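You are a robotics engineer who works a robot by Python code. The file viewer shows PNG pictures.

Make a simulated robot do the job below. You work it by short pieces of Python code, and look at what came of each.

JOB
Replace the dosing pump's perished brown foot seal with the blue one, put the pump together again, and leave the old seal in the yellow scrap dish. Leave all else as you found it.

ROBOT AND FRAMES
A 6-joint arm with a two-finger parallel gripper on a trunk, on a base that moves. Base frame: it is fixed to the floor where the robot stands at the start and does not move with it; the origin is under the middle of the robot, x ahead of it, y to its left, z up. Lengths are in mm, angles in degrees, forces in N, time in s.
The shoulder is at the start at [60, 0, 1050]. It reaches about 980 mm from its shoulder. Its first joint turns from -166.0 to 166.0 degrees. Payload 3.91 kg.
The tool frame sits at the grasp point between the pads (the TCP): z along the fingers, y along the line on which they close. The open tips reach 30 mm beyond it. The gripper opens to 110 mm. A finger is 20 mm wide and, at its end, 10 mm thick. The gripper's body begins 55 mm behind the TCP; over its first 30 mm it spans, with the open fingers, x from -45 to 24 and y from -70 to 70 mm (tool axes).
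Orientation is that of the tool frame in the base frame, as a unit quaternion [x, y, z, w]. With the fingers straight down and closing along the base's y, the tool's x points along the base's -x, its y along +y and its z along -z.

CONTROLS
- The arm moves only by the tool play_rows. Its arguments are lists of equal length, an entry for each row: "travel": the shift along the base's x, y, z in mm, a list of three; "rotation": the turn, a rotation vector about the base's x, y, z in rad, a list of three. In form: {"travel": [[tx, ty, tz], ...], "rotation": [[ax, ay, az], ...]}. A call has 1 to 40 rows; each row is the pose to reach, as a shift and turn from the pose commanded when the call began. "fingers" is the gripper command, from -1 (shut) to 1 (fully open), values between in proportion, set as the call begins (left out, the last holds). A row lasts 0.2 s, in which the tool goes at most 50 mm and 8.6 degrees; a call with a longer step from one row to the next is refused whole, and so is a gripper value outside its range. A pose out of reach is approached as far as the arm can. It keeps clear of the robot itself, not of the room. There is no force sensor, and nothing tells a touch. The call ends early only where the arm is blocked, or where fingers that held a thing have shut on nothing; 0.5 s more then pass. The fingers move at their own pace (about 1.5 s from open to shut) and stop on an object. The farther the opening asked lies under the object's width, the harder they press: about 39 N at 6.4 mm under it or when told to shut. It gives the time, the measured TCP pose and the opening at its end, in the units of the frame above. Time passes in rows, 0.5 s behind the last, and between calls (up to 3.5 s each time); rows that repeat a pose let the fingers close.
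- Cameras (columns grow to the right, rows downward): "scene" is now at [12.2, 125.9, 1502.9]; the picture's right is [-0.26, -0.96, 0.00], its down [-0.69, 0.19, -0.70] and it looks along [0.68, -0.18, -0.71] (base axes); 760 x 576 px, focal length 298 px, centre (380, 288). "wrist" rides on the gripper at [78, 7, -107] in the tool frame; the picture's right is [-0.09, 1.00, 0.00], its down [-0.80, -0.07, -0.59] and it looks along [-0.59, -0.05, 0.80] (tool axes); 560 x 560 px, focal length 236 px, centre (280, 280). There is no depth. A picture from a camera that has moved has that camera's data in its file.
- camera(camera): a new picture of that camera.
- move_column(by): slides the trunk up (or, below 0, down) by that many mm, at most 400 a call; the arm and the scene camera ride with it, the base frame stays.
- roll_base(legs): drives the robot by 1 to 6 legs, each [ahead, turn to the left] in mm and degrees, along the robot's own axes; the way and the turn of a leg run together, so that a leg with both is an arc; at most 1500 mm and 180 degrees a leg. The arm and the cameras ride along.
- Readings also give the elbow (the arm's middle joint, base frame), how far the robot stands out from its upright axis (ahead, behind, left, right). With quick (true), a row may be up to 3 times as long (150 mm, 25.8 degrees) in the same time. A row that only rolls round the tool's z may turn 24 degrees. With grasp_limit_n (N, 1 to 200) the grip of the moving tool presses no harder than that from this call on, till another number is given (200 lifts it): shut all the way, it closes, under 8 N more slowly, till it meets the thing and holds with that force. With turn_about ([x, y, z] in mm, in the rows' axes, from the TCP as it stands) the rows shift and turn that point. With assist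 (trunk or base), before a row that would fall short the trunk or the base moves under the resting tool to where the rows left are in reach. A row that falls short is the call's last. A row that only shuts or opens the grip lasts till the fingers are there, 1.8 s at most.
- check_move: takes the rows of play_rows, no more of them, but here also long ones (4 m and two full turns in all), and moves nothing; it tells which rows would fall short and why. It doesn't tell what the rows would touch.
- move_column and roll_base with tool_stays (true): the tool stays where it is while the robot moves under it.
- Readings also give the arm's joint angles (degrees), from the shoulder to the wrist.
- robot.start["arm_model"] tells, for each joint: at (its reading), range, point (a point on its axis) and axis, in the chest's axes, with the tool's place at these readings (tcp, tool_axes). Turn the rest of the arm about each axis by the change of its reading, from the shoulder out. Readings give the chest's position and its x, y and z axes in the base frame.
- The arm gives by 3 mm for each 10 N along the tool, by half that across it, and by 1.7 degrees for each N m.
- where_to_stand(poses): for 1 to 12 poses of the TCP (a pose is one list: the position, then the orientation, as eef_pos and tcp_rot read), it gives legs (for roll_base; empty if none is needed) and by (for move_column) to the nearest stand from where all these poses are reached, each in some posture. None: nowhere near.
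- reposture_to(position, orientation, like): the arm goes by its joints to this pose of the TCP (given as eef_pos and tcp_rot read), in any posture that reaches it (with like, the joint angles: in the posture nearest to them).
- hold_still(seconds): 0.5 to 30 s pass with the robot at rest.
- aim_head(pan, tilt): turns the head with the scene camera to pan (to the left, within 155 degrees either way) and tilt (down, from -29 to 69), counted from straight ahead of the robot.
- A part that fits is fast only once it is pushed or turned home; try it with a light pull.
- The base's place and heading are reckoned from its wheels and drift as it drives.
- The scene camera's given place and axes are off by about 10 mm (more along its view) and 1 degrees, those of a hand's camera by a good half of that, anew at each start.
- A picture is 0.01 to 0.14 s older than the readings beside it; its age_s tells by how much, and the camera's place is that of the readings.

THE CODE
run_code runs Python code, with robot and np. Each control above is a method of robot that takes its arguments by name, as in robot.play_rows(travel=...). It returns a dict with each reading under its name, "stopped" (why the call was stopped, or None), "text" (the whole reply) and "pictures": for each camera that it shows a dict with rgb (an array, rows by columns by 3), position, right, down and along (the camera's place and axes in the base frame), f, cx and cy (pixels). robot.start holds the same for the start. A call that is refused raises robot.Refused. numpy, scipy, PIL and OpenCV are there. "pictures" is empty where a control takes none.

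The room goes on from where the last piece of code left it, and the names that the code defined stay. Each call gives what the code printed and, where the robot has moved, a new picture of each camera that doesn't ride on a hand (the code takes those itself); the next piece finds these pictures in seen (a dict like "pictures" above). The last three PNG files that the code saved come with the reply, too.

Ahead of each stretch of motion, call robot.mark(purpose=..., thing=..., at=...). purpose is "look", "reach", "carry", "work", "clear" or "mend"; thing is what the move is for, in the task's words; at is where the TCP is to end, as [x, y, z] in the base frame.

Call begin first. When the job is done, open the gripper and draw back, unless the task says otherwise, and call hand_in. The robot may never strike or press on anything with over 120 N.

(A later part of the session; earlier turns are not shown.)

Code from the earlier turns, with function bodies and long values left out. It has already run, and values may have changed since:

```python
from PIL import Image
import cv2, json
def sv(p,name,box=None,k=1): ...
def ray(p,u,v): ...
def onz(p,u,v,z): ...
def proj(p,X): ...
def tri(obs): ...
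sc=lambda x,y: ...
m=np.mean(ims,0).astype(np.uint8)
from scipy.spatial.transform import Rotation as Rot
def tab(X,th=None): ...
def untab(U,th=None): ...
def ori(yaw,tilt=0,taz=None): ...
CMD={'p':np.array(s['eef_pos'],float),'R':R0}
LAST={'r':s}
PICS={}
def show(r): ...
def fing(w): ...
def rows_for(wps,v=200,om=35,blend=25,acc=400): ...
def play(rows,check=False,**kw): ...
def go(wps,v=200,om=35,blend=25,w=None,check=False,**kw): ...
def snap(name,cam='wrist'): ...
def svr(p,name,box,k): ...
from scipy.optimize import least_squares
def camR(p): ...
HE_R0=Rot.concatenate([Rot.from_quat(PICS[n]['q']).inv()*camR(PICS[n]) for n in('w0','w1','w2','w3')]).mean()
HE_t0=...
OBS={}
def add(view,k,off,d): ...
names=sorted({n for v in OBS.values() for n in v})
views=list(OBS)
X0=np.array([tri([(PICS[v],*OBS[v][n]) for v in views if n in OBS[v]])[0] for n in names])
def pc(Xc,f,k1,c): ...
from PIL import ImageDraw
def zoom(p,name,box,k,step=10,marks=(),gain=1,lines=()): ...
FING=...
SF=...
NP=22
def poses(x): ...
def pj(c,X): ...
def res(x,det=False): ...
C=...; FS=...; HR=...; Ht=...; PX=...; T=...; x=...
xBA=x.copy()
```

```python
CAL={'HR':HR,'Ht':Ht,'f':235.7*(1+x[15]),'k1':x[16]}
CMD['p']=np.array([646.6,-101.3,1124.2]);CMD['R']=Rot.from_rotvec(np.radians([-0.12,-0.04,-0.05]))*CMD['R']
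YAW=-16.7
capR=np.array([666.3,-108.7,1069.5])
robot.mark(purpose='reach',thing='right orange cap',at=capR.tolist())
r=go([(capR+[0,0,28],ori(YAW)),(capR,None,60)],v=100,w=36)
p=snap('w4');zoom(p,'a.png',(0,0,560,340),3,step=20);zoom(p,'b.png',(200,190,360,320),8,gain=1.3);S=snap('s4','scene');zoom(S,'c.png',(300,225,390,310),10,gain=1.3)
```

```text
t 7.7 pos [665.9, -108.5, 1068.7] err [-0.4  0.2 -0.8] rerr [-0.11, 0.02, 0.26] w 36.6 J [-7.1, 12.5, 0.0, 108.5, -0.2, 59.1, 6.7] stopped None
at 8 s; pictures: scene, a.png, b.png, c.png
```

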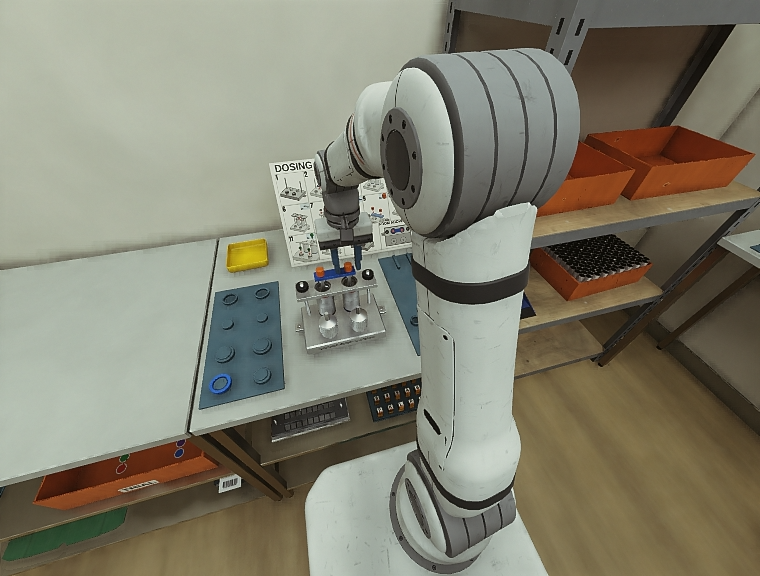

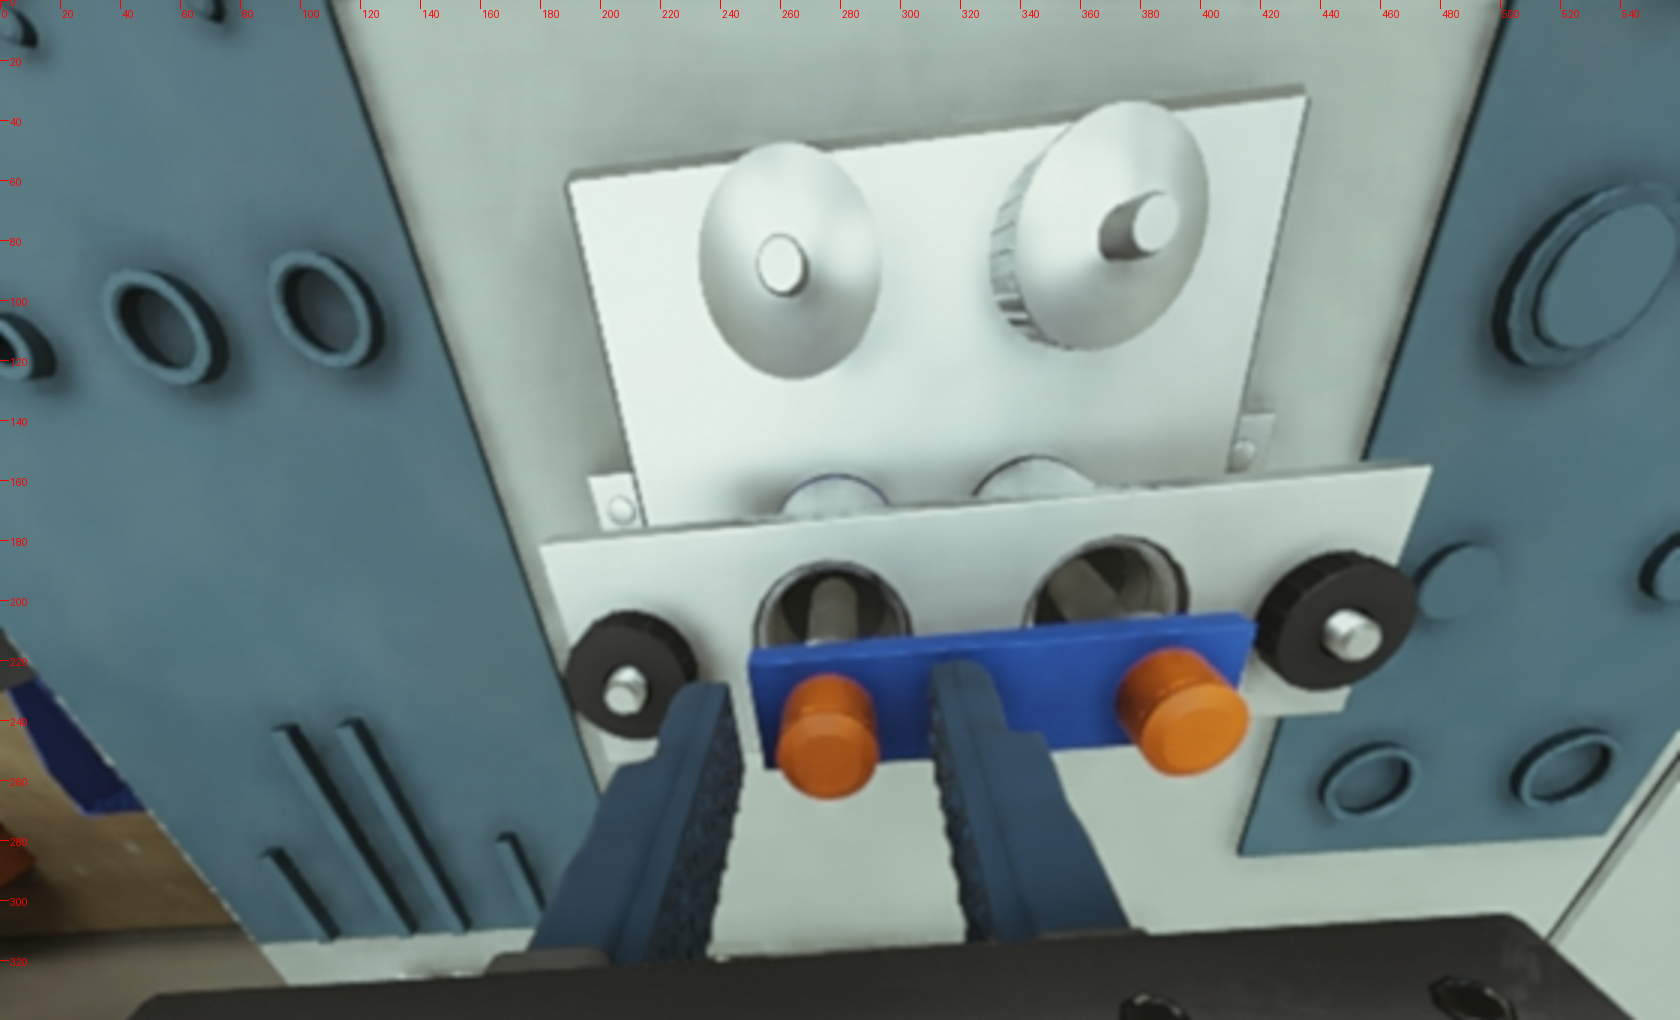

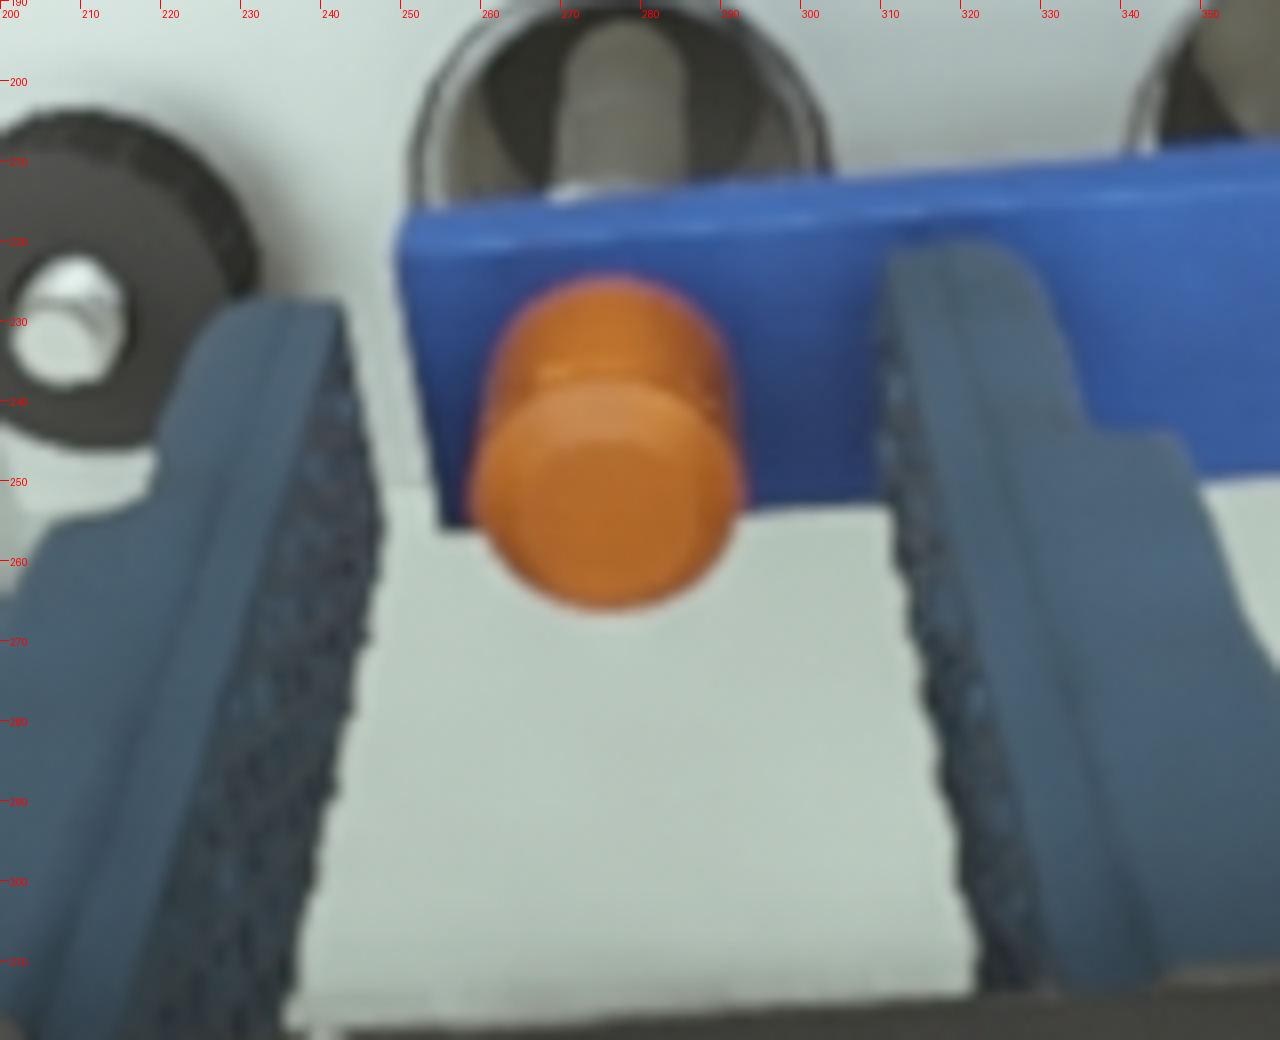

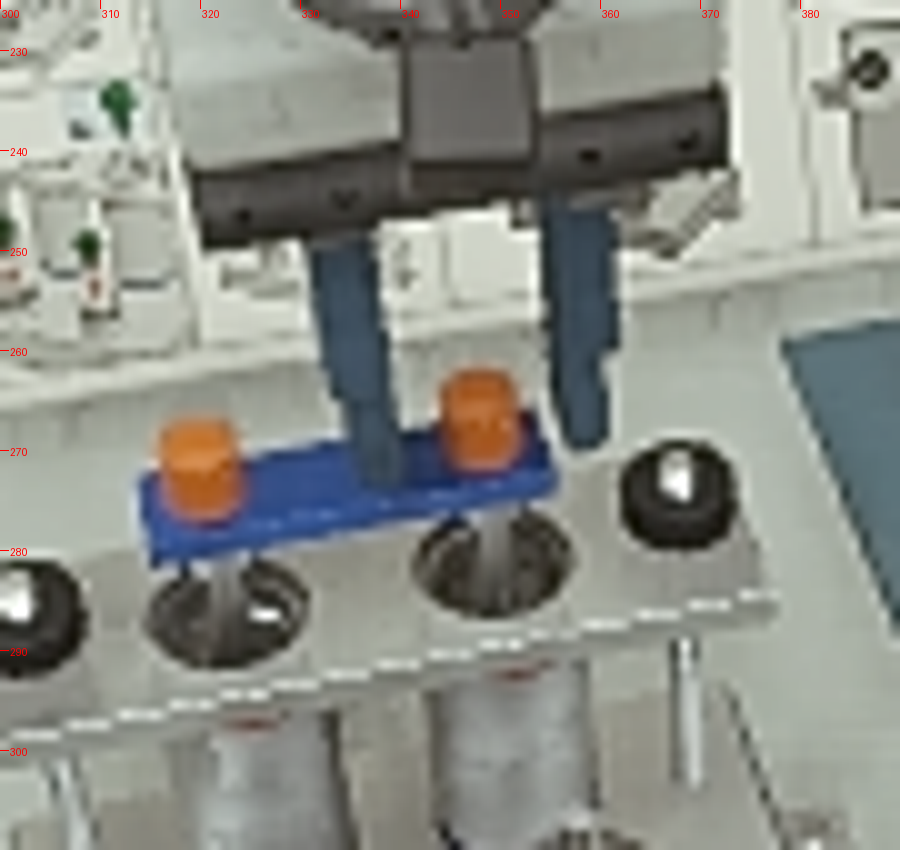

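```python
add('w4',3,(0,0),dict(pfr=(541,545),pfl=(1433,465),rodR=(623,696),rodL=(1357,643),capR=(828.5,760),capL=(1190,735),barbR=(781,264),barbL=(1156,222),boltR=(621,510),boltL=(1244,451),yfr=(751,666),ybr=(765,768),mRbr=(262,944),mLbr=(1240,855),mLbl=(1605,834),cup1=(321,308),cup2=(158,326),B1=(1612,272),C1=(1460,581),D1=(1371,781),D2=(1568,769),bfr=(569,184),bfl=(1306,96),r1f=(508,838),r2f=(351,724),r3f=(285,729),r4f=(270,853)))
add('w3',2.5,(0,0),dict(bfr=(530,241),bfl=(998,186),r2f=(360,597),r3f=(314,601),r4f=(297,691)))
add('w2',2.5,(0,0),dict(r1f=(575,431),r2f=(448,324),r3f=(389,330),r4f=(378,451),r1b=(596,505),r2b=(529,512),r3b=(485,516),r4b=(420,521)))
def BA(verbose=('capR','capL','rodL','rodR','pfl','pfr','mLfr','mLbr','mRfl','yfr')):
    global names,views,PX,C,T,HR,Ht,FS,xBA
    old=dict(zip(views,xBA[NP:NP+6*len(views)].reshape(-1,6)))
    views=list(OBS);names=sorted({n for v in OBS.values() for n in v});FS=0.6
    X0=np.array([PX[n] if n in PX else tri([(cal(PICS[v]) if v[0]=='w' else PICS[v],*OBS[v][n]) for v in views if n in OBS[v]])[0] for n in names])
    x=np.concatenate([xBA[:NP],np.ravel([old.get(v,np.zeros(6)) for v in views]),X0.ravel()])
    so=least_squares(res,x,loss='soft_l1',f_scale=2,x_scale='jac');x=so.x;xBA=x.copy()
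    sd=np.sqrt(np.diag(np.linalg.inv(so.jac.T@so.jac)))
    print('cost',round(so.cost,1),'he',x[:6].round(2).tolist(),sd[:6].round(2).tolist(),'fk',x[15:19].round(4).tolist(),'fp',x[19:22])
    D=res(x,True);print({v:float(np.sqrt((D[v]**2).mean()).round(2)) for v in D})
    PX=dict(zip(names,x[NP+6*len(views):].reshape(-1,3)));SD=dict(zip(names,sd[NP+6*len(views):].reshape(-1,3)))
    C,T,HR,Ht=poses(x);CAL.update(HR=HR,Ht=Ht,f=235.7*(1+x[15]),k1=x[16]);print('Ht',Ht)
    for v in T:
        if v not in('w0','w1','w2','w3'): print(v,'est-cmd',T[v][0]-PICS[v]['cmd'][0],np.degrees((T[v][1]*Rot.from_quat(PICS[v]['cmd'][1]).inv()).as_rotvec()).round(2).tolist())
    for n in verbose: print(n,PX[n],tab(PX[n]),SD[n])
def cal(p,pose=None):
    if pose is None: pose=(p['cmd'][0],Rot.from_quat(p['cmd'][1])) if p.get('usecmd') else (p['eef'],Rot.from_quat(p['q']))
    t,Rt=pose;M=(Rt*CAL['HR']).as_matrix();q=dict(p)
    q.update(position=t+Rt.apply(CAL['Ht']),right=M[:,0],down=M[:,1],along=M[:,2],f=CAL['f'],tcp=t,Rt=Rt);return q
BA(('capR','capL','rodL','rodR','pfl','pfr','mLfr','mRfl','mRbr','yfr','ybr','bfr','bfl','r2f','r3f','r4f','r1f')) if False else None
for k in ('r1b','r2b','r3b','r4b'): OBS['w2'].pop(k)
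BA(('capR','capL','rodL','rodR','pfl','pfr','mLfr','mRfl','mRbr','yfr','ybr','bfr','bfl','r1f','r2f','r3f','r4f','peg1','cup1'))
print('cap in tool',T['w4'][1].inv().apply(PX['capR']-T['w4'][0]))
```

```text
cost 82.4 he [3.76, 5.11, 15.99, -0.4, -0.39, -0.11] [0.52, 0.77, 1.16, 0.22, 0.18, 0.12] fk [-0.0006, 0.0048, -0.0126, 0.0025] fp [-0.6  2.  -0.7]
{'w0': 0.23, 'w1': 0.3, 'w2': 0.3, 'w3': 0.34, 's3': 0.34, 's0': 0.22, 'w4': 0.27, 110.2: 0.2, 44.2: 0.33, 0: 0.17}
Ht [ 64.    7.7 -96.1]
w4 est-cmd [ 0.   0.6 -0.3] [-0.32, -0.14, 0.22]
capR [ 666.2 -109.  1054.5] [ 669.5   87.  1054.5] [0.7 0.5 1.3]
capL [ 684.9  -48.  1054.6] [ 669.8  150.9 1054.6] [0.9 0.6 1.4]
rodL [ 698.7   -3.5 1020.7] [ 670.3  197.4 1020.7] [1.  0.8 1.6]
rodR [ 652.7 -153.2 1022.3] [ 669.2   40.8 1022.3] [0.7 0.6 1.4]
pfl [ 676.2   20.2 1000.7] [ 641.8  213.7 1000.7] [0.9 0.9 1.6]
pfr [ 621.5 -161.  1000.9] [ 641.5   24.4 1000.9] [0.7 0.6 1.4]
mLfr [557.8 120.3 881.1] [499.7 275.5 881.1] [1.5 1.4 2.6]
mRfl [ 466.7 -178.5  881.6] [498.3 -36.9 881.6] [1.2 0.9 1.8]
mRbr [ 752.1 -495.   883.1] [ 862.6 -258.   883.1] [2.1 3.3 3. ]
yfr [ 651.4 -119.2 1036.4] [ 658.2   73.  1036.4] [0.7 0.5 1.4]
ybr [ 672.5 -126.2 1038.4] [ 680.4   72.4 1038.4] [0.8 0.5 1.4]
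bfr [ 553.6 -144.1  898.8] [571.7  21.1 898.8] [1.3 1.4 5.5]
bfl [610.9  43.7 900. ] [572.6 217.5 900. ] [1.  1.8 3.9]
r1f [ 739.7 -312.8  889.5] [798.4 -87.  889.5] [1.8 2.  3.1]
r2f [ 663.2 -338.   888.8] [ 732.4 -133.1  888.8] [1.3 1.9 2.8]
r3f [ 654.7 -368.   887.6] [ 732.8 -164.4  887.6] [1.3 2.2 2.8]
r4f [ 704.  -428.5  890.5] [ 797.4 -208.1  890.5] [1.7 3.  3.2]
peg1 [ 486.6 -215.3  888.8] [528.  -66.4 888.8] [1.1 0.9 1.7]
cup1 [ 547.8 -233.7  892.6] [591.9 -66.4 892.6] [1.  0.9 1.7]
cap in tool [-0.2 -0.9 14.7]
at 8 s; pictures: none, as the robot has not moved
```

```python
U=untab([1,0,0]);Wv=untab([0,1,0]);Zv=np.array([0,0,1.])
def grip(w=0,shift=None,**kw):
    p=CMD['p']+(0 if shift is None else np.array(shift))
    rows=[(p,CMD['R'])] if shift is None else [(p,CMD['R'])]*4
    return play(rows,fingers=fing(w),**kw)
def dz(d,v=30,**kw): return go([(CMD['p']+[0,0,d],None)],v=v,**kw)
def look(name,box=(180,150,380,325),k=5,sbox=None,gain=1.3):
    p=snap(name);zoom(p,'a.png',box,k,gain=gain,step=10 if k>3 else 20)
    if sbox: zoom(snap('s'+name,'scene'),'b.png',sbox,8,gain=1.2)
    return p
robot.mark(purpose='work',thing='right orange cap (pull off)',at=(capR+[0,0,25]).tolist())
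grip(0,shift=-0.7*Wv)
G={'capR':(CMD['p'].copy(),CMD['R'])}
snap('w5')
dz(8,v=20)
p=look('w6',(160,150,480,325),4,sbox=(295,235,390,315))
```

```text
t 9.3 pos [666.6, -109.0, 1069.7] err [0.5 0.4 0.2] rerr [-0.11, 0.02, 0.26] w 17.2 J [-6.9, 12.4, 0.0, 108.4, -0.1, 59.2, 6.5] stopped None
t 10.3 pos [665.6, -109.6, 1077.7] err [-0.5 -0.2  0.2] rerr [-0.11, 0.02, 0.26] w 17.2 J [-7.0, 12.0, 0.0, 107.8, -0.2, 60.2, 6.6] stopped None
at 10 s; pictures: scene, a.png, b.png
```

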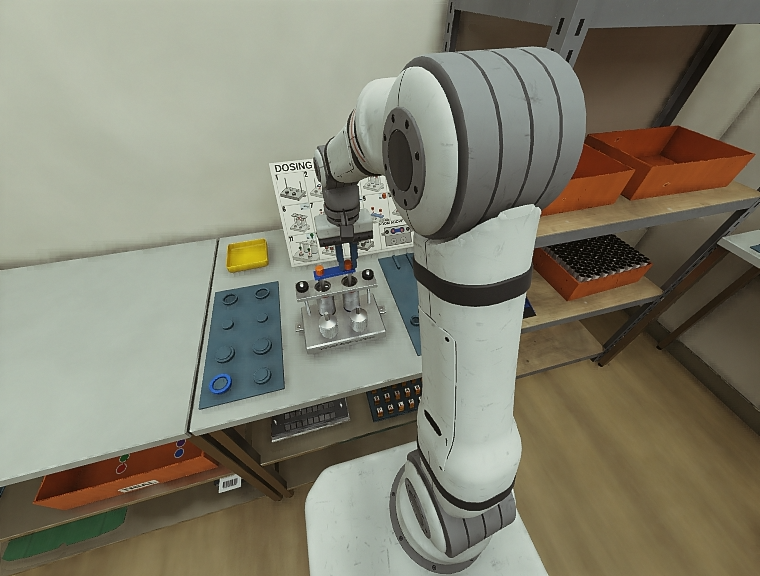

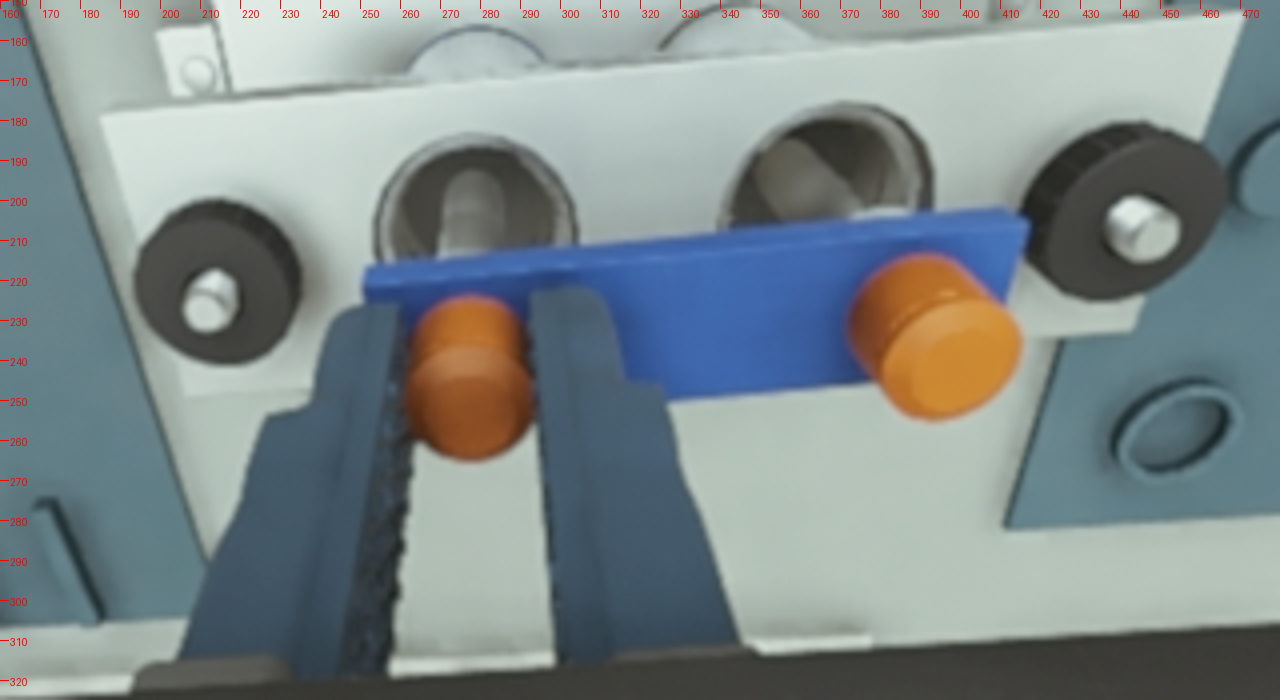

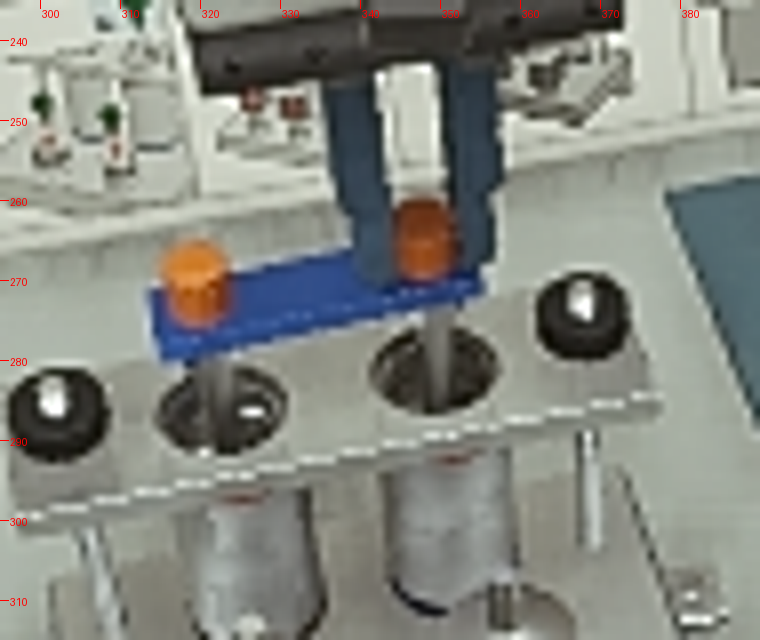

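```python
def stack(ims,name,horiz=False):
    a=[np.array(i) for i in ims];Image.fromarray(np.concatenate(a,1 if horiz else 0)).save(name)
stack([zoom(PICS[n],None,(230,170,430,275),6,gain=1.5) for n in('w5','w6')],'a.png')
stack([zoom(PICS[n],None,(305,252,365,302),11,gain=1.3) for n in('s4','sw6')],'b.png',True)
stack([zoom(PICS['s4'],None,(385,160,415,190),18,step=0),zoom(m,None,(447,142,477,172),18,step=0)],'c.png',True)
```

```text
at 10 s; pictures: a.png, b.png, c.png
```

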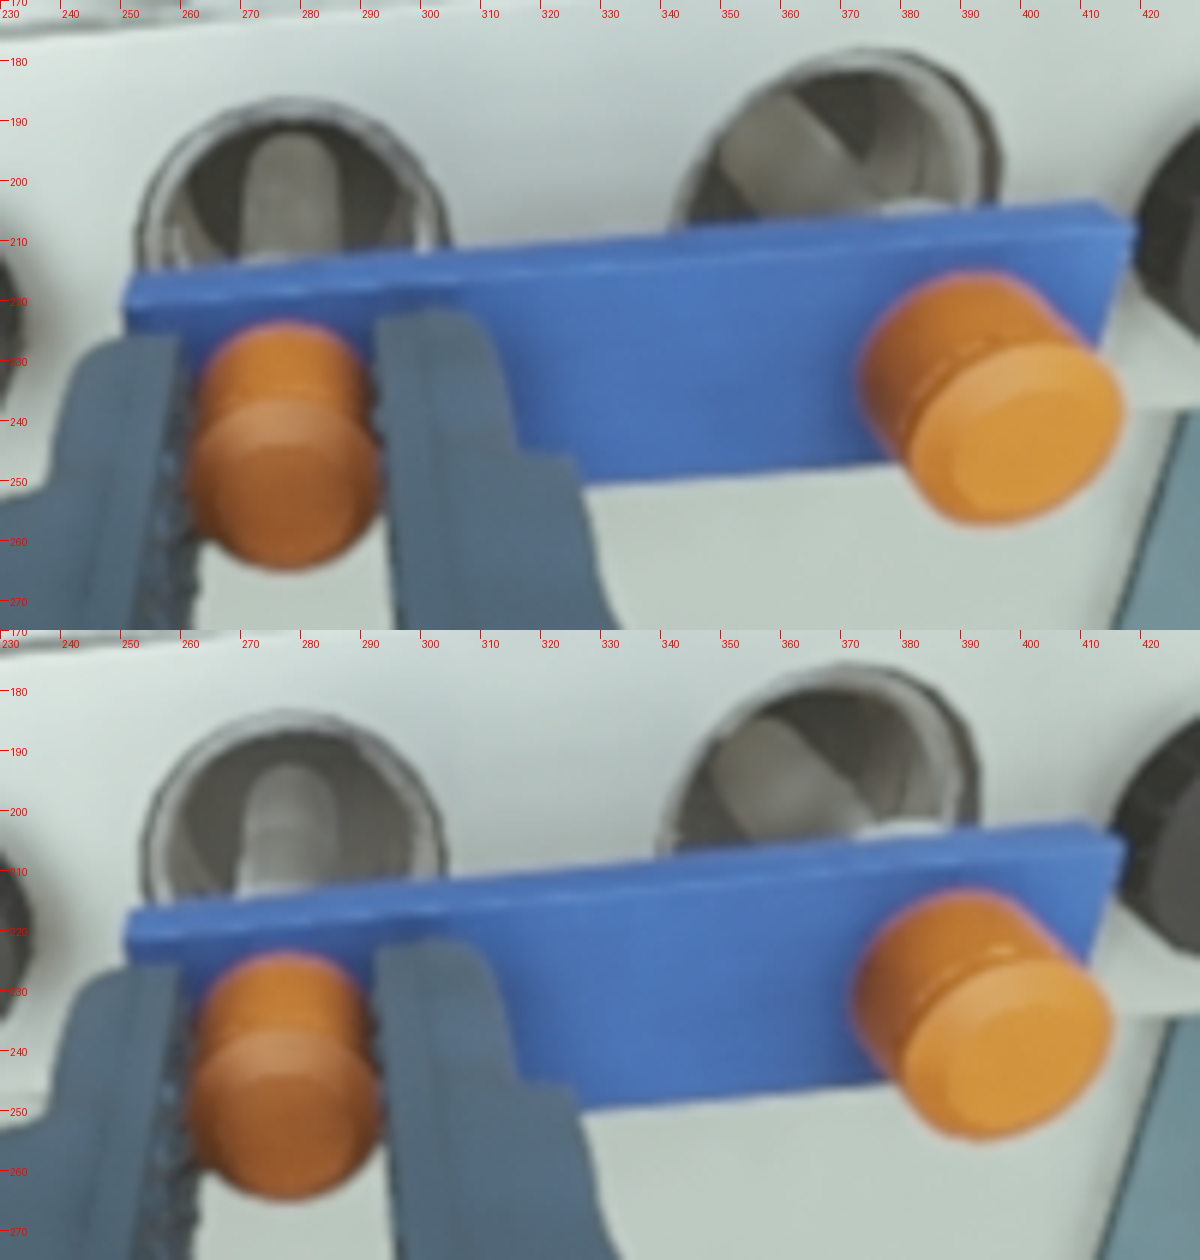

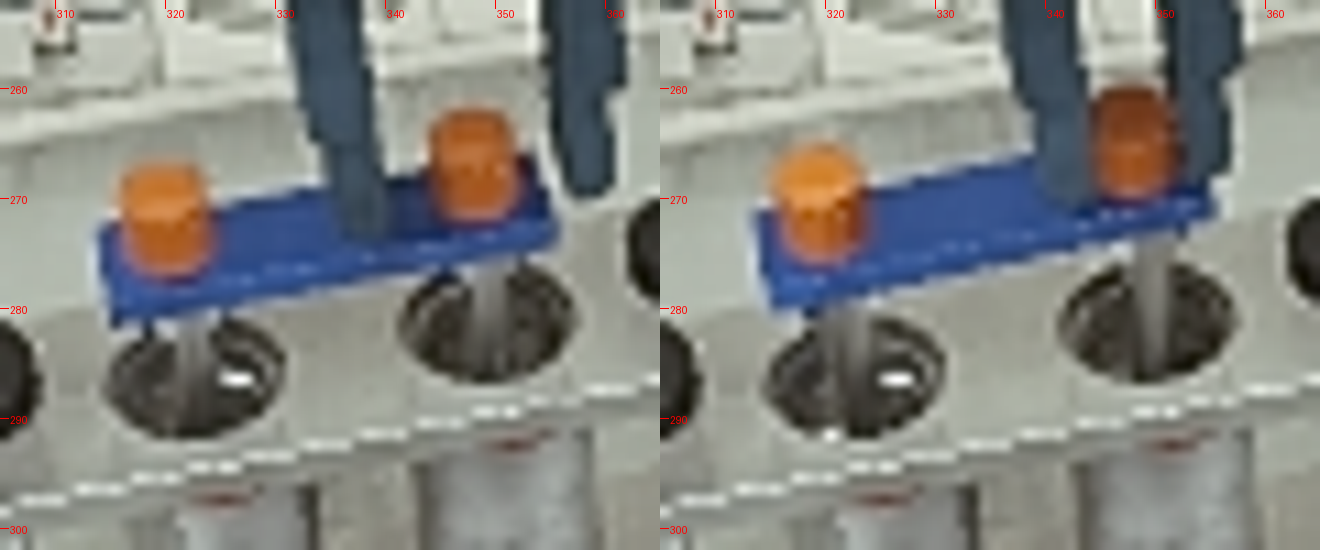

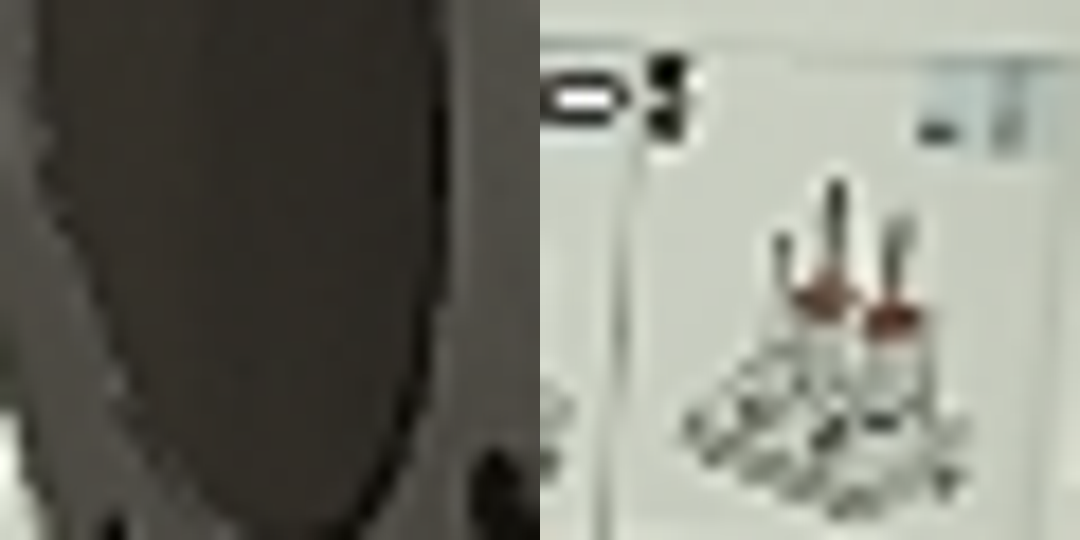

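```python
yk=(PX['capR']+PX['capL'])/2;yk[2]=1046
robot.mark(purpose='clear',thing='right orange cap',at=(capR+[0,0,25]).tolist())
dz(-8,v=25)
grip(40)
robot.mark(purpose='reach',thing='blue yoke with both pistons',at=yk.tolist())
p0=CMD['p'].copy()
YL=YAW-90
r=go([(p0+[0,0,27],ori(YAW-15)),([yk[0],yk[1],1097],ori(YL+8)),([yk[0],yk[1],1085],ori(YL)),(yk,None,60)],v=100,om=40,w=44)
p=snap('w7');zoom(p,'a.png',(0,0,560,340),3,step=20);S=snap('s7','scene');zoom(S,'b.png',(280,225,390,320),7,gain=1.3)
```

```text
t 11.2 pos [667.4, -110.4, 1070.0] err [ 1.3 -1.   0.5] rerr [-0.11, 0.02, 0.26] w 17.2 J [-6.9, 12.5, 0.0, 108.3, -0.2, 59.3, 6.5] stopped None
t 12.0 pos [667.6, -110.4, 1069.8] err [ 1.5 -1.   0.3] rerr [-0.11, 0.02, 0.26] w 39.9 J [-6.9, 12.5, 0.0, 108.3, -0.2, 59.2, 6.5] stopped None
t 15.7 pos [675.5, -80.1, 1047.5] err [-0.1 -1.6  1.5] rerr [0.07, -0.09, 0.03] w 43.7 J [-10.6, 14.6, 0.0, 109.4, 0.0, 56.0, 100.4] stopped None
at 16 s; pictures: scene, a.png, b.png
```

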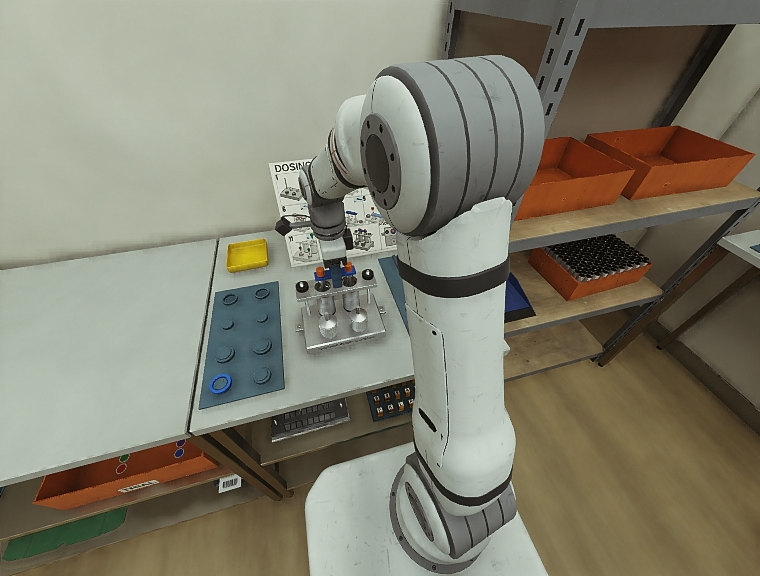

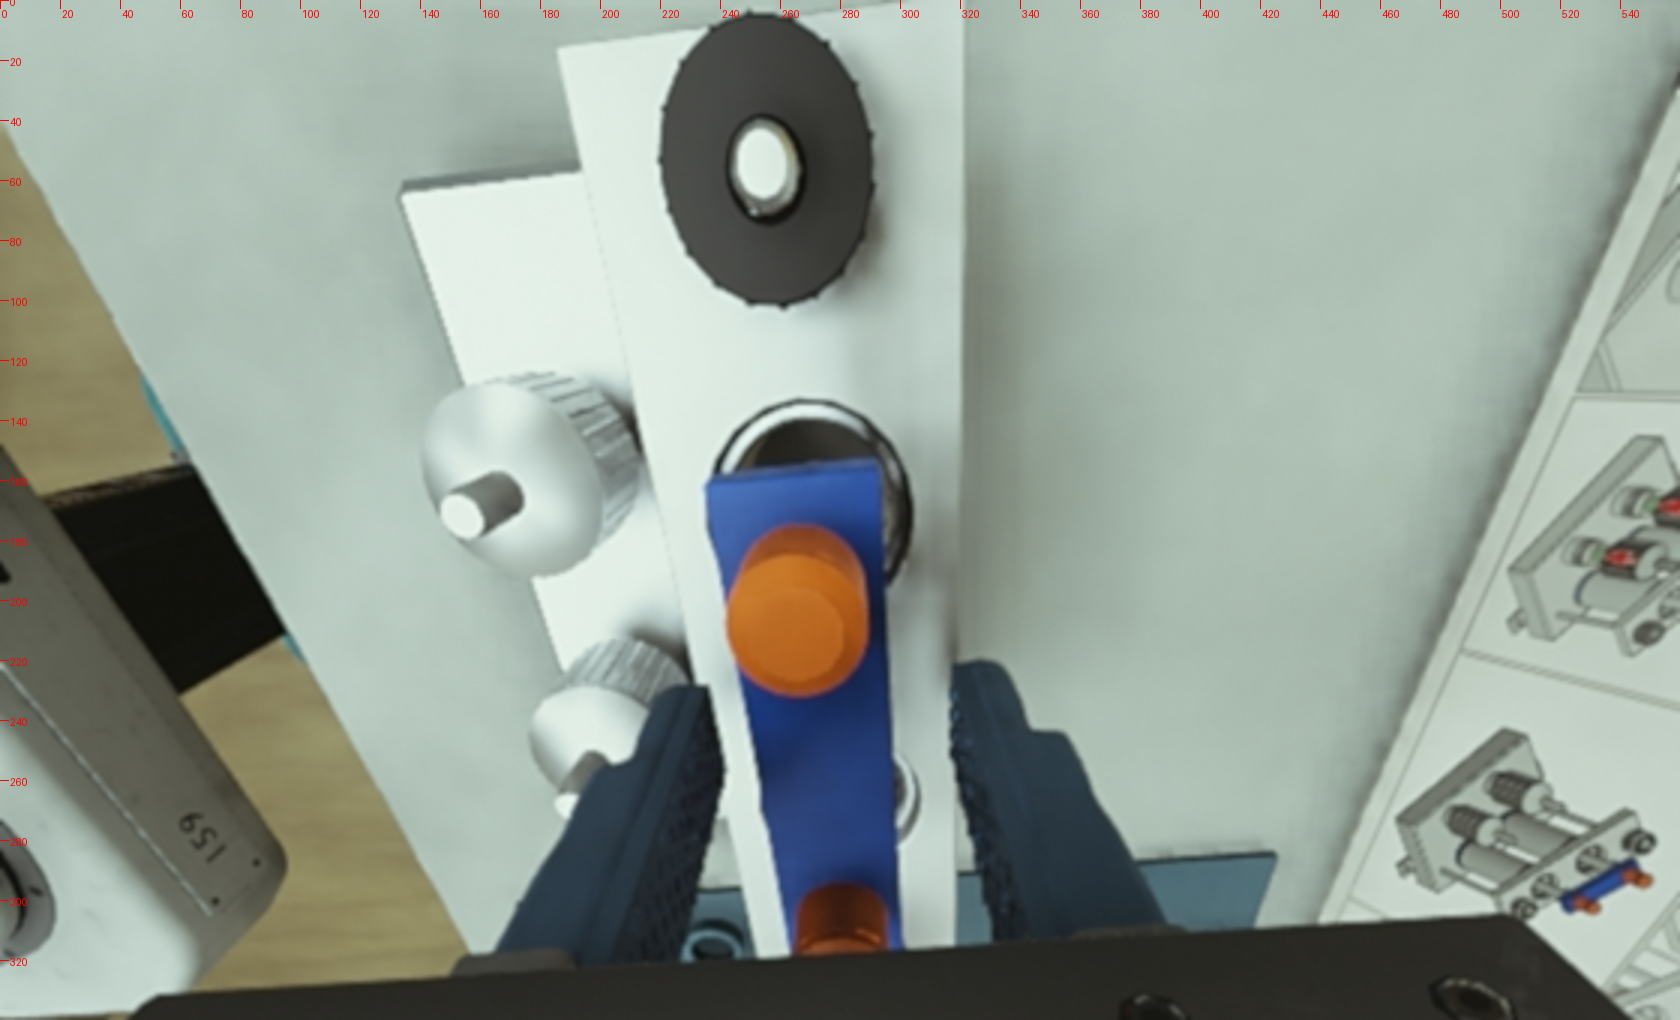

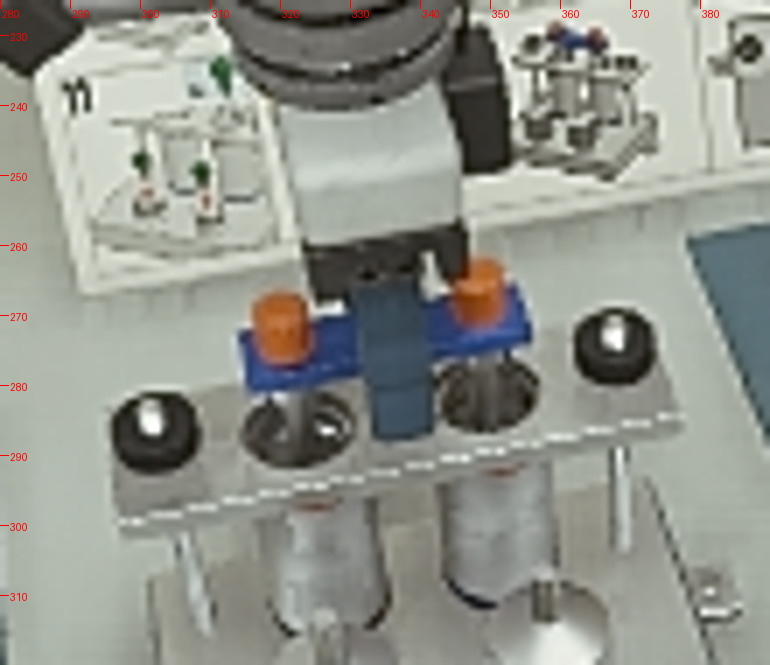

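```python
from scipy.ndimage import map_coordinates, gaussian_filter
def camof(v):
    """calibrated camera tuple for a picture name: bundle estimate if there is one, else the commanded pose"""
    if v in C and not PICS[v].get('usecmd'): return C[v]
    p=PICS[v]
    if v[0]=='s': return C['s3']
    t,Rt=tpose(p['cmd'][0],Rot.from_quat(p['cmd'][1]))
    return (t+Rt.apply(CAL['Ht']),Rt*CAL['HR'],CAL['f'],CAL['k1'],[280,280])
OFF={'t':np.zeros(3),'R':Rot.identity()}
def tpose(p,R): return p+OFF['t'],OFF['R']*R
def bp(c,uv,z):
    xy=(np.atleast_2d(np.array(uv,float))-c[4])/c[2];x0=xy.copy()
    for i in range(5): x0=xy/(1+c[3]*(x0**2).sum(-1,keepdims=True))
    d=c[1].apply(np.c_[x0,np.ones(len(x0))]);X=c[0]+d*((z-c[0][2])/d[:,2])[:,None]
    return X[0] if np.ndim(uv)==1 else X
def edge_along(img,uv,nrm,rng,sign=0):
    ts=np.arange(-rng-1,rng+1.01,0.2);P=uv[:,None,:]+ts[None,:,None]*nrm[:,None,:]
    prof=np.stack([map_coordinates(img[...,k].astype(float),[P[...,1]-.5,P[...,0]-.5],order=3,mode='nearest') for k in range(3)],-1)
    g=np.gradient(prof,axis=1)/0.2
    mag=np.linalg.norm(g,axis=-1)/np.sqrt(3) if sign==0 else sign*g.mean(-1)
    mag=gaussian_filter(mag,(0,2));i=mag[:,5:-5].argmax(1)+5;r_=np.arange(len(uv))
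    a,b,c_=mag[r_,i-1],mag[r_,i],mag[r_,i+1];ok=(b>=a)&(b>=c_)
    t=ts[i]+0.2*np.clip(0.5*(a-c_)/np.minimum(a-2*b+c_,-1e-9),-1,1)
    return uv+t[:,None]*nrm,np.where(ok,b,0)
MARKS=[]
def fitc(v,c0,r,arcs=((0,360),),rng=2.5,sign=0,fixr=False,minmag=3,c=None):
    """fit a level circle; arcs in degrees from the table's u axis towards w; sign +1: brighter outside"""
    c=camof(v) if c is None else c;img=PICS[v]['rgb'];c0=np.array(c0,float)
    an=np.radians(np.concatenate([np.arange(a,b,4.) for a,b in arcs]));dirs=np.outer(np.cos(an),U)+np.outer(np.sin(an),Wv)
    for it in range(3):
        uv=pj(c,c0+r*dirs);tg=pj(c,c0+r*(np.outer(np.cos(an+.01),U)+np.outer(np.sin(an+.01),Wv)))-uv
        n=np.c_[tg[:,1],-tg[:,0]];n/=np.linalg.norm(n,axis=1,keepdims=True);n*=np.sign(((uv-pj(c,c0))*n).sum(1))[:,None]
        e,mg=edge_along(img,uv,n,rng if it==0 else min(rng,1.4),sign);ok=(mg>minmag)&(e[:,0]>2)&(e[:,1]>2)&(e[:,0]<img.shape[1]-2)
        X=bp(c,e[ok],c0[2])[:,:2]
        so=least_squares(lambda q:np.r_[np.linalg.norm(X-q[:2],axis=1)-q[2],(q[2]-r)*(100 if fixr else 0)],[c0[0],c0[1],r],loss='cauchy',f_scale=0.25)
        c0[:2]=so.x[:2];r=so.x[2]
    MARKS.append((e[ok],'red'));MARKS.append((pj(c,c0),'lime'))
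    return c0,round(float(r),2),round(float(np.median(np.abs(so.fun))),2),int(ok.sum())
add('w7',3,(0,0),dict(rodL=(762,160),pfl=(558,49),bfl=(402,194),barbL=(461,517),mRbl=(1276,854),cup1=(714,941)))
res0=res
def res(x,det=False):
    if det: return res0(x,True)
    C,T,HR,Ht=poses(x);vs=[v for v in T if v not in('w0','w1','w2')]
    d=np.array([np.r_[T[v][0]-PICS[v]['cmd'][0],np.degrees((T[v][1]*Rot.from_quat(PICS[v]['cmd'][1]).inv()).as_rotvec())] for v in vs])
    OFF['t']=d.mean(0)[:3];OFF['R']=Rot.from_rotvec(np.radians(d.mean(0)[3:]))
    return np.r_[res0(x),((d-d.mean(0))/[.3,.3,.3,.08,.08,.08]).ravel()]
PICS['w3']['cmd']=(np.array([646.6,-101.3,1124.2]),(Rot.from_rotvec(np.radians([-0.12,-0.04,-0.05]))*ori(-17)).as_quat())
BA(('capR','capL','rodL','rodR','pfl','pfr','bfl','mRfl'));res(xBA);print(OFF['t'],np.degrees(OFF['R'].as_rotvec()).round(2).tolist())
hL=PX['capL'].copy();hR=PX['capR'].copy();hL[2]=hR[2]=PX['pfl'][2]
for v,lst in {'w4':[('holeL',hL,18,((100,260),),1),('holeR',hR,18,((100,260),),1),('nutL',[*PX['rodL'][:2],1011],14,((-60,150),),1),('nutR',[*PX['rodR'][:2],1011],14,((-120,20),),1)],'w7':[('holeL',hL,18,((-30,160),),1),('nutL',[*PX['rodL'][:2],1011],14,((0,360),),1)]}.items():
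    MARKS.clear()
    for n,c0,r_,arcs,sg in lst:
        f_=fitc(v,c0,r_,arcs,sign=sg,rng=3);print(v,n,f_,tab(f_[0]))
    zoom(PICS[v],'a.png' if v=='w4' else 'b.png',(170,160,490,270) if v=='w4' else (180,0,330,240),4,marks=MARKS)
```

```text
cost 118.7 he [3.82, 4.77, 15.68, -0.51, -0.36, -0.1] [0.33, 0.65, 1.03, 0.16, 0.11, 0.1] fk [-0.0014, 0.0034, -0.0132, 0.0002] fp [-0.6  2.4 -0.4]
{'w0': 0.22, 'w1': 0.29, 'w2': 0.31, 'w3': 0.39, 's3': 0.34, 's0': 0.22, 'w4': 0.34, 'w7': 0.57, 110.2: 0.32, 44.2: 0.42, 0: 0.17}
Ht [ 64.5   7.8 -96.1]
w4 est-cmd [-0.1  0.5  0.1] [-0.21, -0.08, 0.23]
w7 est-cmd [ 0.2 -1.4  0.8] [-0.09, -0.03, 0.1]
capR [ 665.8 -108.8 1055.2] [ 669.    87.1 1055.2] [0.6 0.4 1.2]
capL [ 684.4  -47.8 1055.4] [ 669.3  150.9 1055.4] [0.7 0.5 1.2]
rodL [ 697.7   -3.2 1022. ] [ 669.2  197.5 1022. ] [0.5 0.6 1.1]
rodR [ 652.4 -152.9 1023. ] [ 668.8   41.  1023. ] [0.6 0.5 1.2]
pfl [ 675.7   20.1 1001.8] [ 641.4  213.4 1001.8] [0.5 0.6 1.1]
pfr [ 621.2 -160.7 1001.5] [ 641.2   24.6 1001.5] [0.5 0.5 1.2]
bfl [610.1  39.7 911.1] [572.9 213.4 911.1] [0.7 0.9 1.7]
mRfl [ 466.3 -178.2  882. ] [497.9 -36.7 882. ] [0.9 0.8 1.5]
[-0.2 -0.4  0.3] [-0.1, -0.01, 0.15]
w4 holeL (array([ 683.9,  -47.4, 1001.8]), 18.98, 0.11, 37) [ 668.6  151.1 1001.8]
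w4 holeR (array([ 665.4, -108.8, 1001.8]), 19.24, 0.06, 40) [ 668.6   87.  1001.8]
w4 nutL (array([ 698.5,   -2.5, 1011. ]), 14.6, 0.26, 22) [ 669.8  198.3 1011. ]
w4 nutR (array([ 654.2, -156.2, 1011. ]), 14.32, 0.07, 26) [ 671.5   38.4 1011. ]
w7 holeL (array([ 686. ,  -48. , 1001.8]), 17.34, 0.13, 35) [ 670.9  151.2 1001.8]
w7 nutL (array([ 697.3,   -2.9, 1011. ]), 14.52, 0.06, 90) [ 668.7  197.6 1011. ]
at 16 s; pictures: a.png, b.png
```

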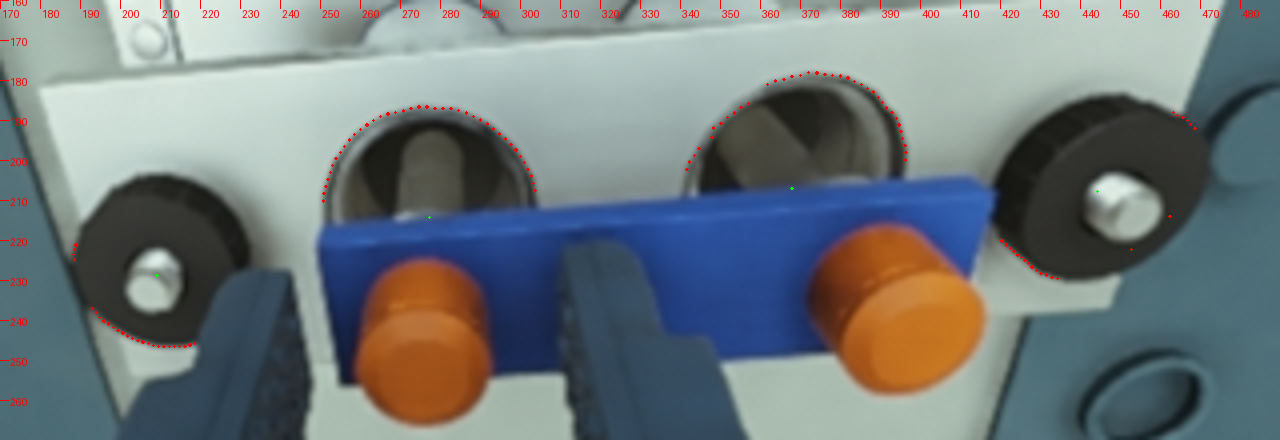

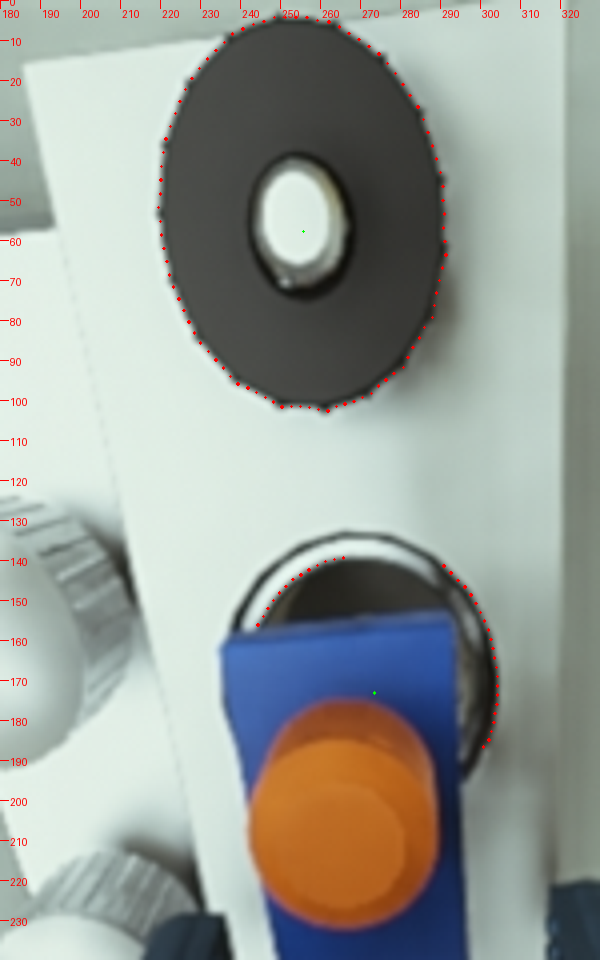

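```python
def gray(a): return cv2.cvtColor(a,cv2.COLOR_RGB2GRAY)
ns=['pfr','pfl','rodR','rodL','barbR','barbL','boltR','boltL','mRbr','mLbr','mLbl','cup1','cup2','D1','D2','bfr','bfl','r2f','r3f','r4f']
X=np.array([PX[n] for n in ns]);uv0=pj(C['w4'],X)
for v in ('w5','w6'):
    uv1,st,er=cv2.calcOpticalFlowPyrLK(gray(PICS['w4']['rgb']),gray(PICS[v]['rgb']),(uv0-.5).astype(np.float32),(pj(camof(v),X)-.5).astype(np.float32),winSize=(21,21),maxLevel=1,flags=cv2.OPTFLOW_USE_INITIAL_FLOW)
    uv1=uv1+.5
    def f(q):
        Rt=Rot.from_rotvec(np.radians(q[3:]))*T['w4'][1];t=T['w4'][0]+q[:3]
        return (pj((t+Rt.apply(Ht),Rt*HR,CAL['f'],CAL['k1'],[280,280]),X)-uv1).ravel()
    so=least_squares(f,np.zeros(6),loss='cauchy',f_scale=0.2)
    print(v,'vision',so.x.round(2).tolist(),'cmd',PICS[v]['cmd'][0]-PICS['w4']['cmd'][0],'read',PICS[v]['eef']-PICS['w4']['eef'],'camread',PICS[v]['position']-PICS['w4']['position'],np.degrees((camR(PICS[v])*camR(PICS['w4']).inv()).as_rotvec()).round(2).tolist(),np.median(abs(so.fun)).round(2))
for n in ('w3','w4','w5','w6','w7'):
    p=PICS[n];Rm=Rot.from_quat(p['q']);print(n,Rm.inv().apply(p['position']-p['eef']),np.degrees((HE_R0.inv()*Rm.inv()*camR(p)).as_rotvec()).round(2).tolist())
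print(LAST['r']['text'])
```

```text
Traceback (most recent call last):
  File "code19", line 6, in <module>
    uv1,st,er=cv2.calcOpticalFlowPyrLK(gray(PICS['w4']['rgb']),gray(PICS[v]['rgb']),(uv0-.5).astype(np.float32),(pj(camof(v),X)-.5).astype(np.float32),winSize=(21,21),maxLevel=1,flags=cv2.OPTFLOW_USE_INITIAL_FLOW)
              ~~~~~~~~~~~~~~~~~~~~~~~~^^^^^^^^^^^^^^^^^^^^^^^^^^^^^^^^^^^^^^^^^^^^^^^^^^^^^^^^^^^^^^^^^^^^^^^^^^^^^^^^^^^^^^^^^^^^^^^^^^^^^^^^^^^^^^^^^^^^^^^^^^^^^^^^^^^^^^^^^^^^^^^^^^^^^^^^^^^^^^^^^^^^^^^^^^^^^^^
cv2.error: OpenCV(4.12.0) :-1: error: (-5:Bad argument) in function 'calcOpticalFlowPyrLK'
> Overload resolution failed:
>  - Layout of the output array nextPts is incompatible with cv::Mat
>  - Expected Ptr<cv::UMat> for argument 'nextPts'
at 16 s; pictures: none, as the robot has not moved
```

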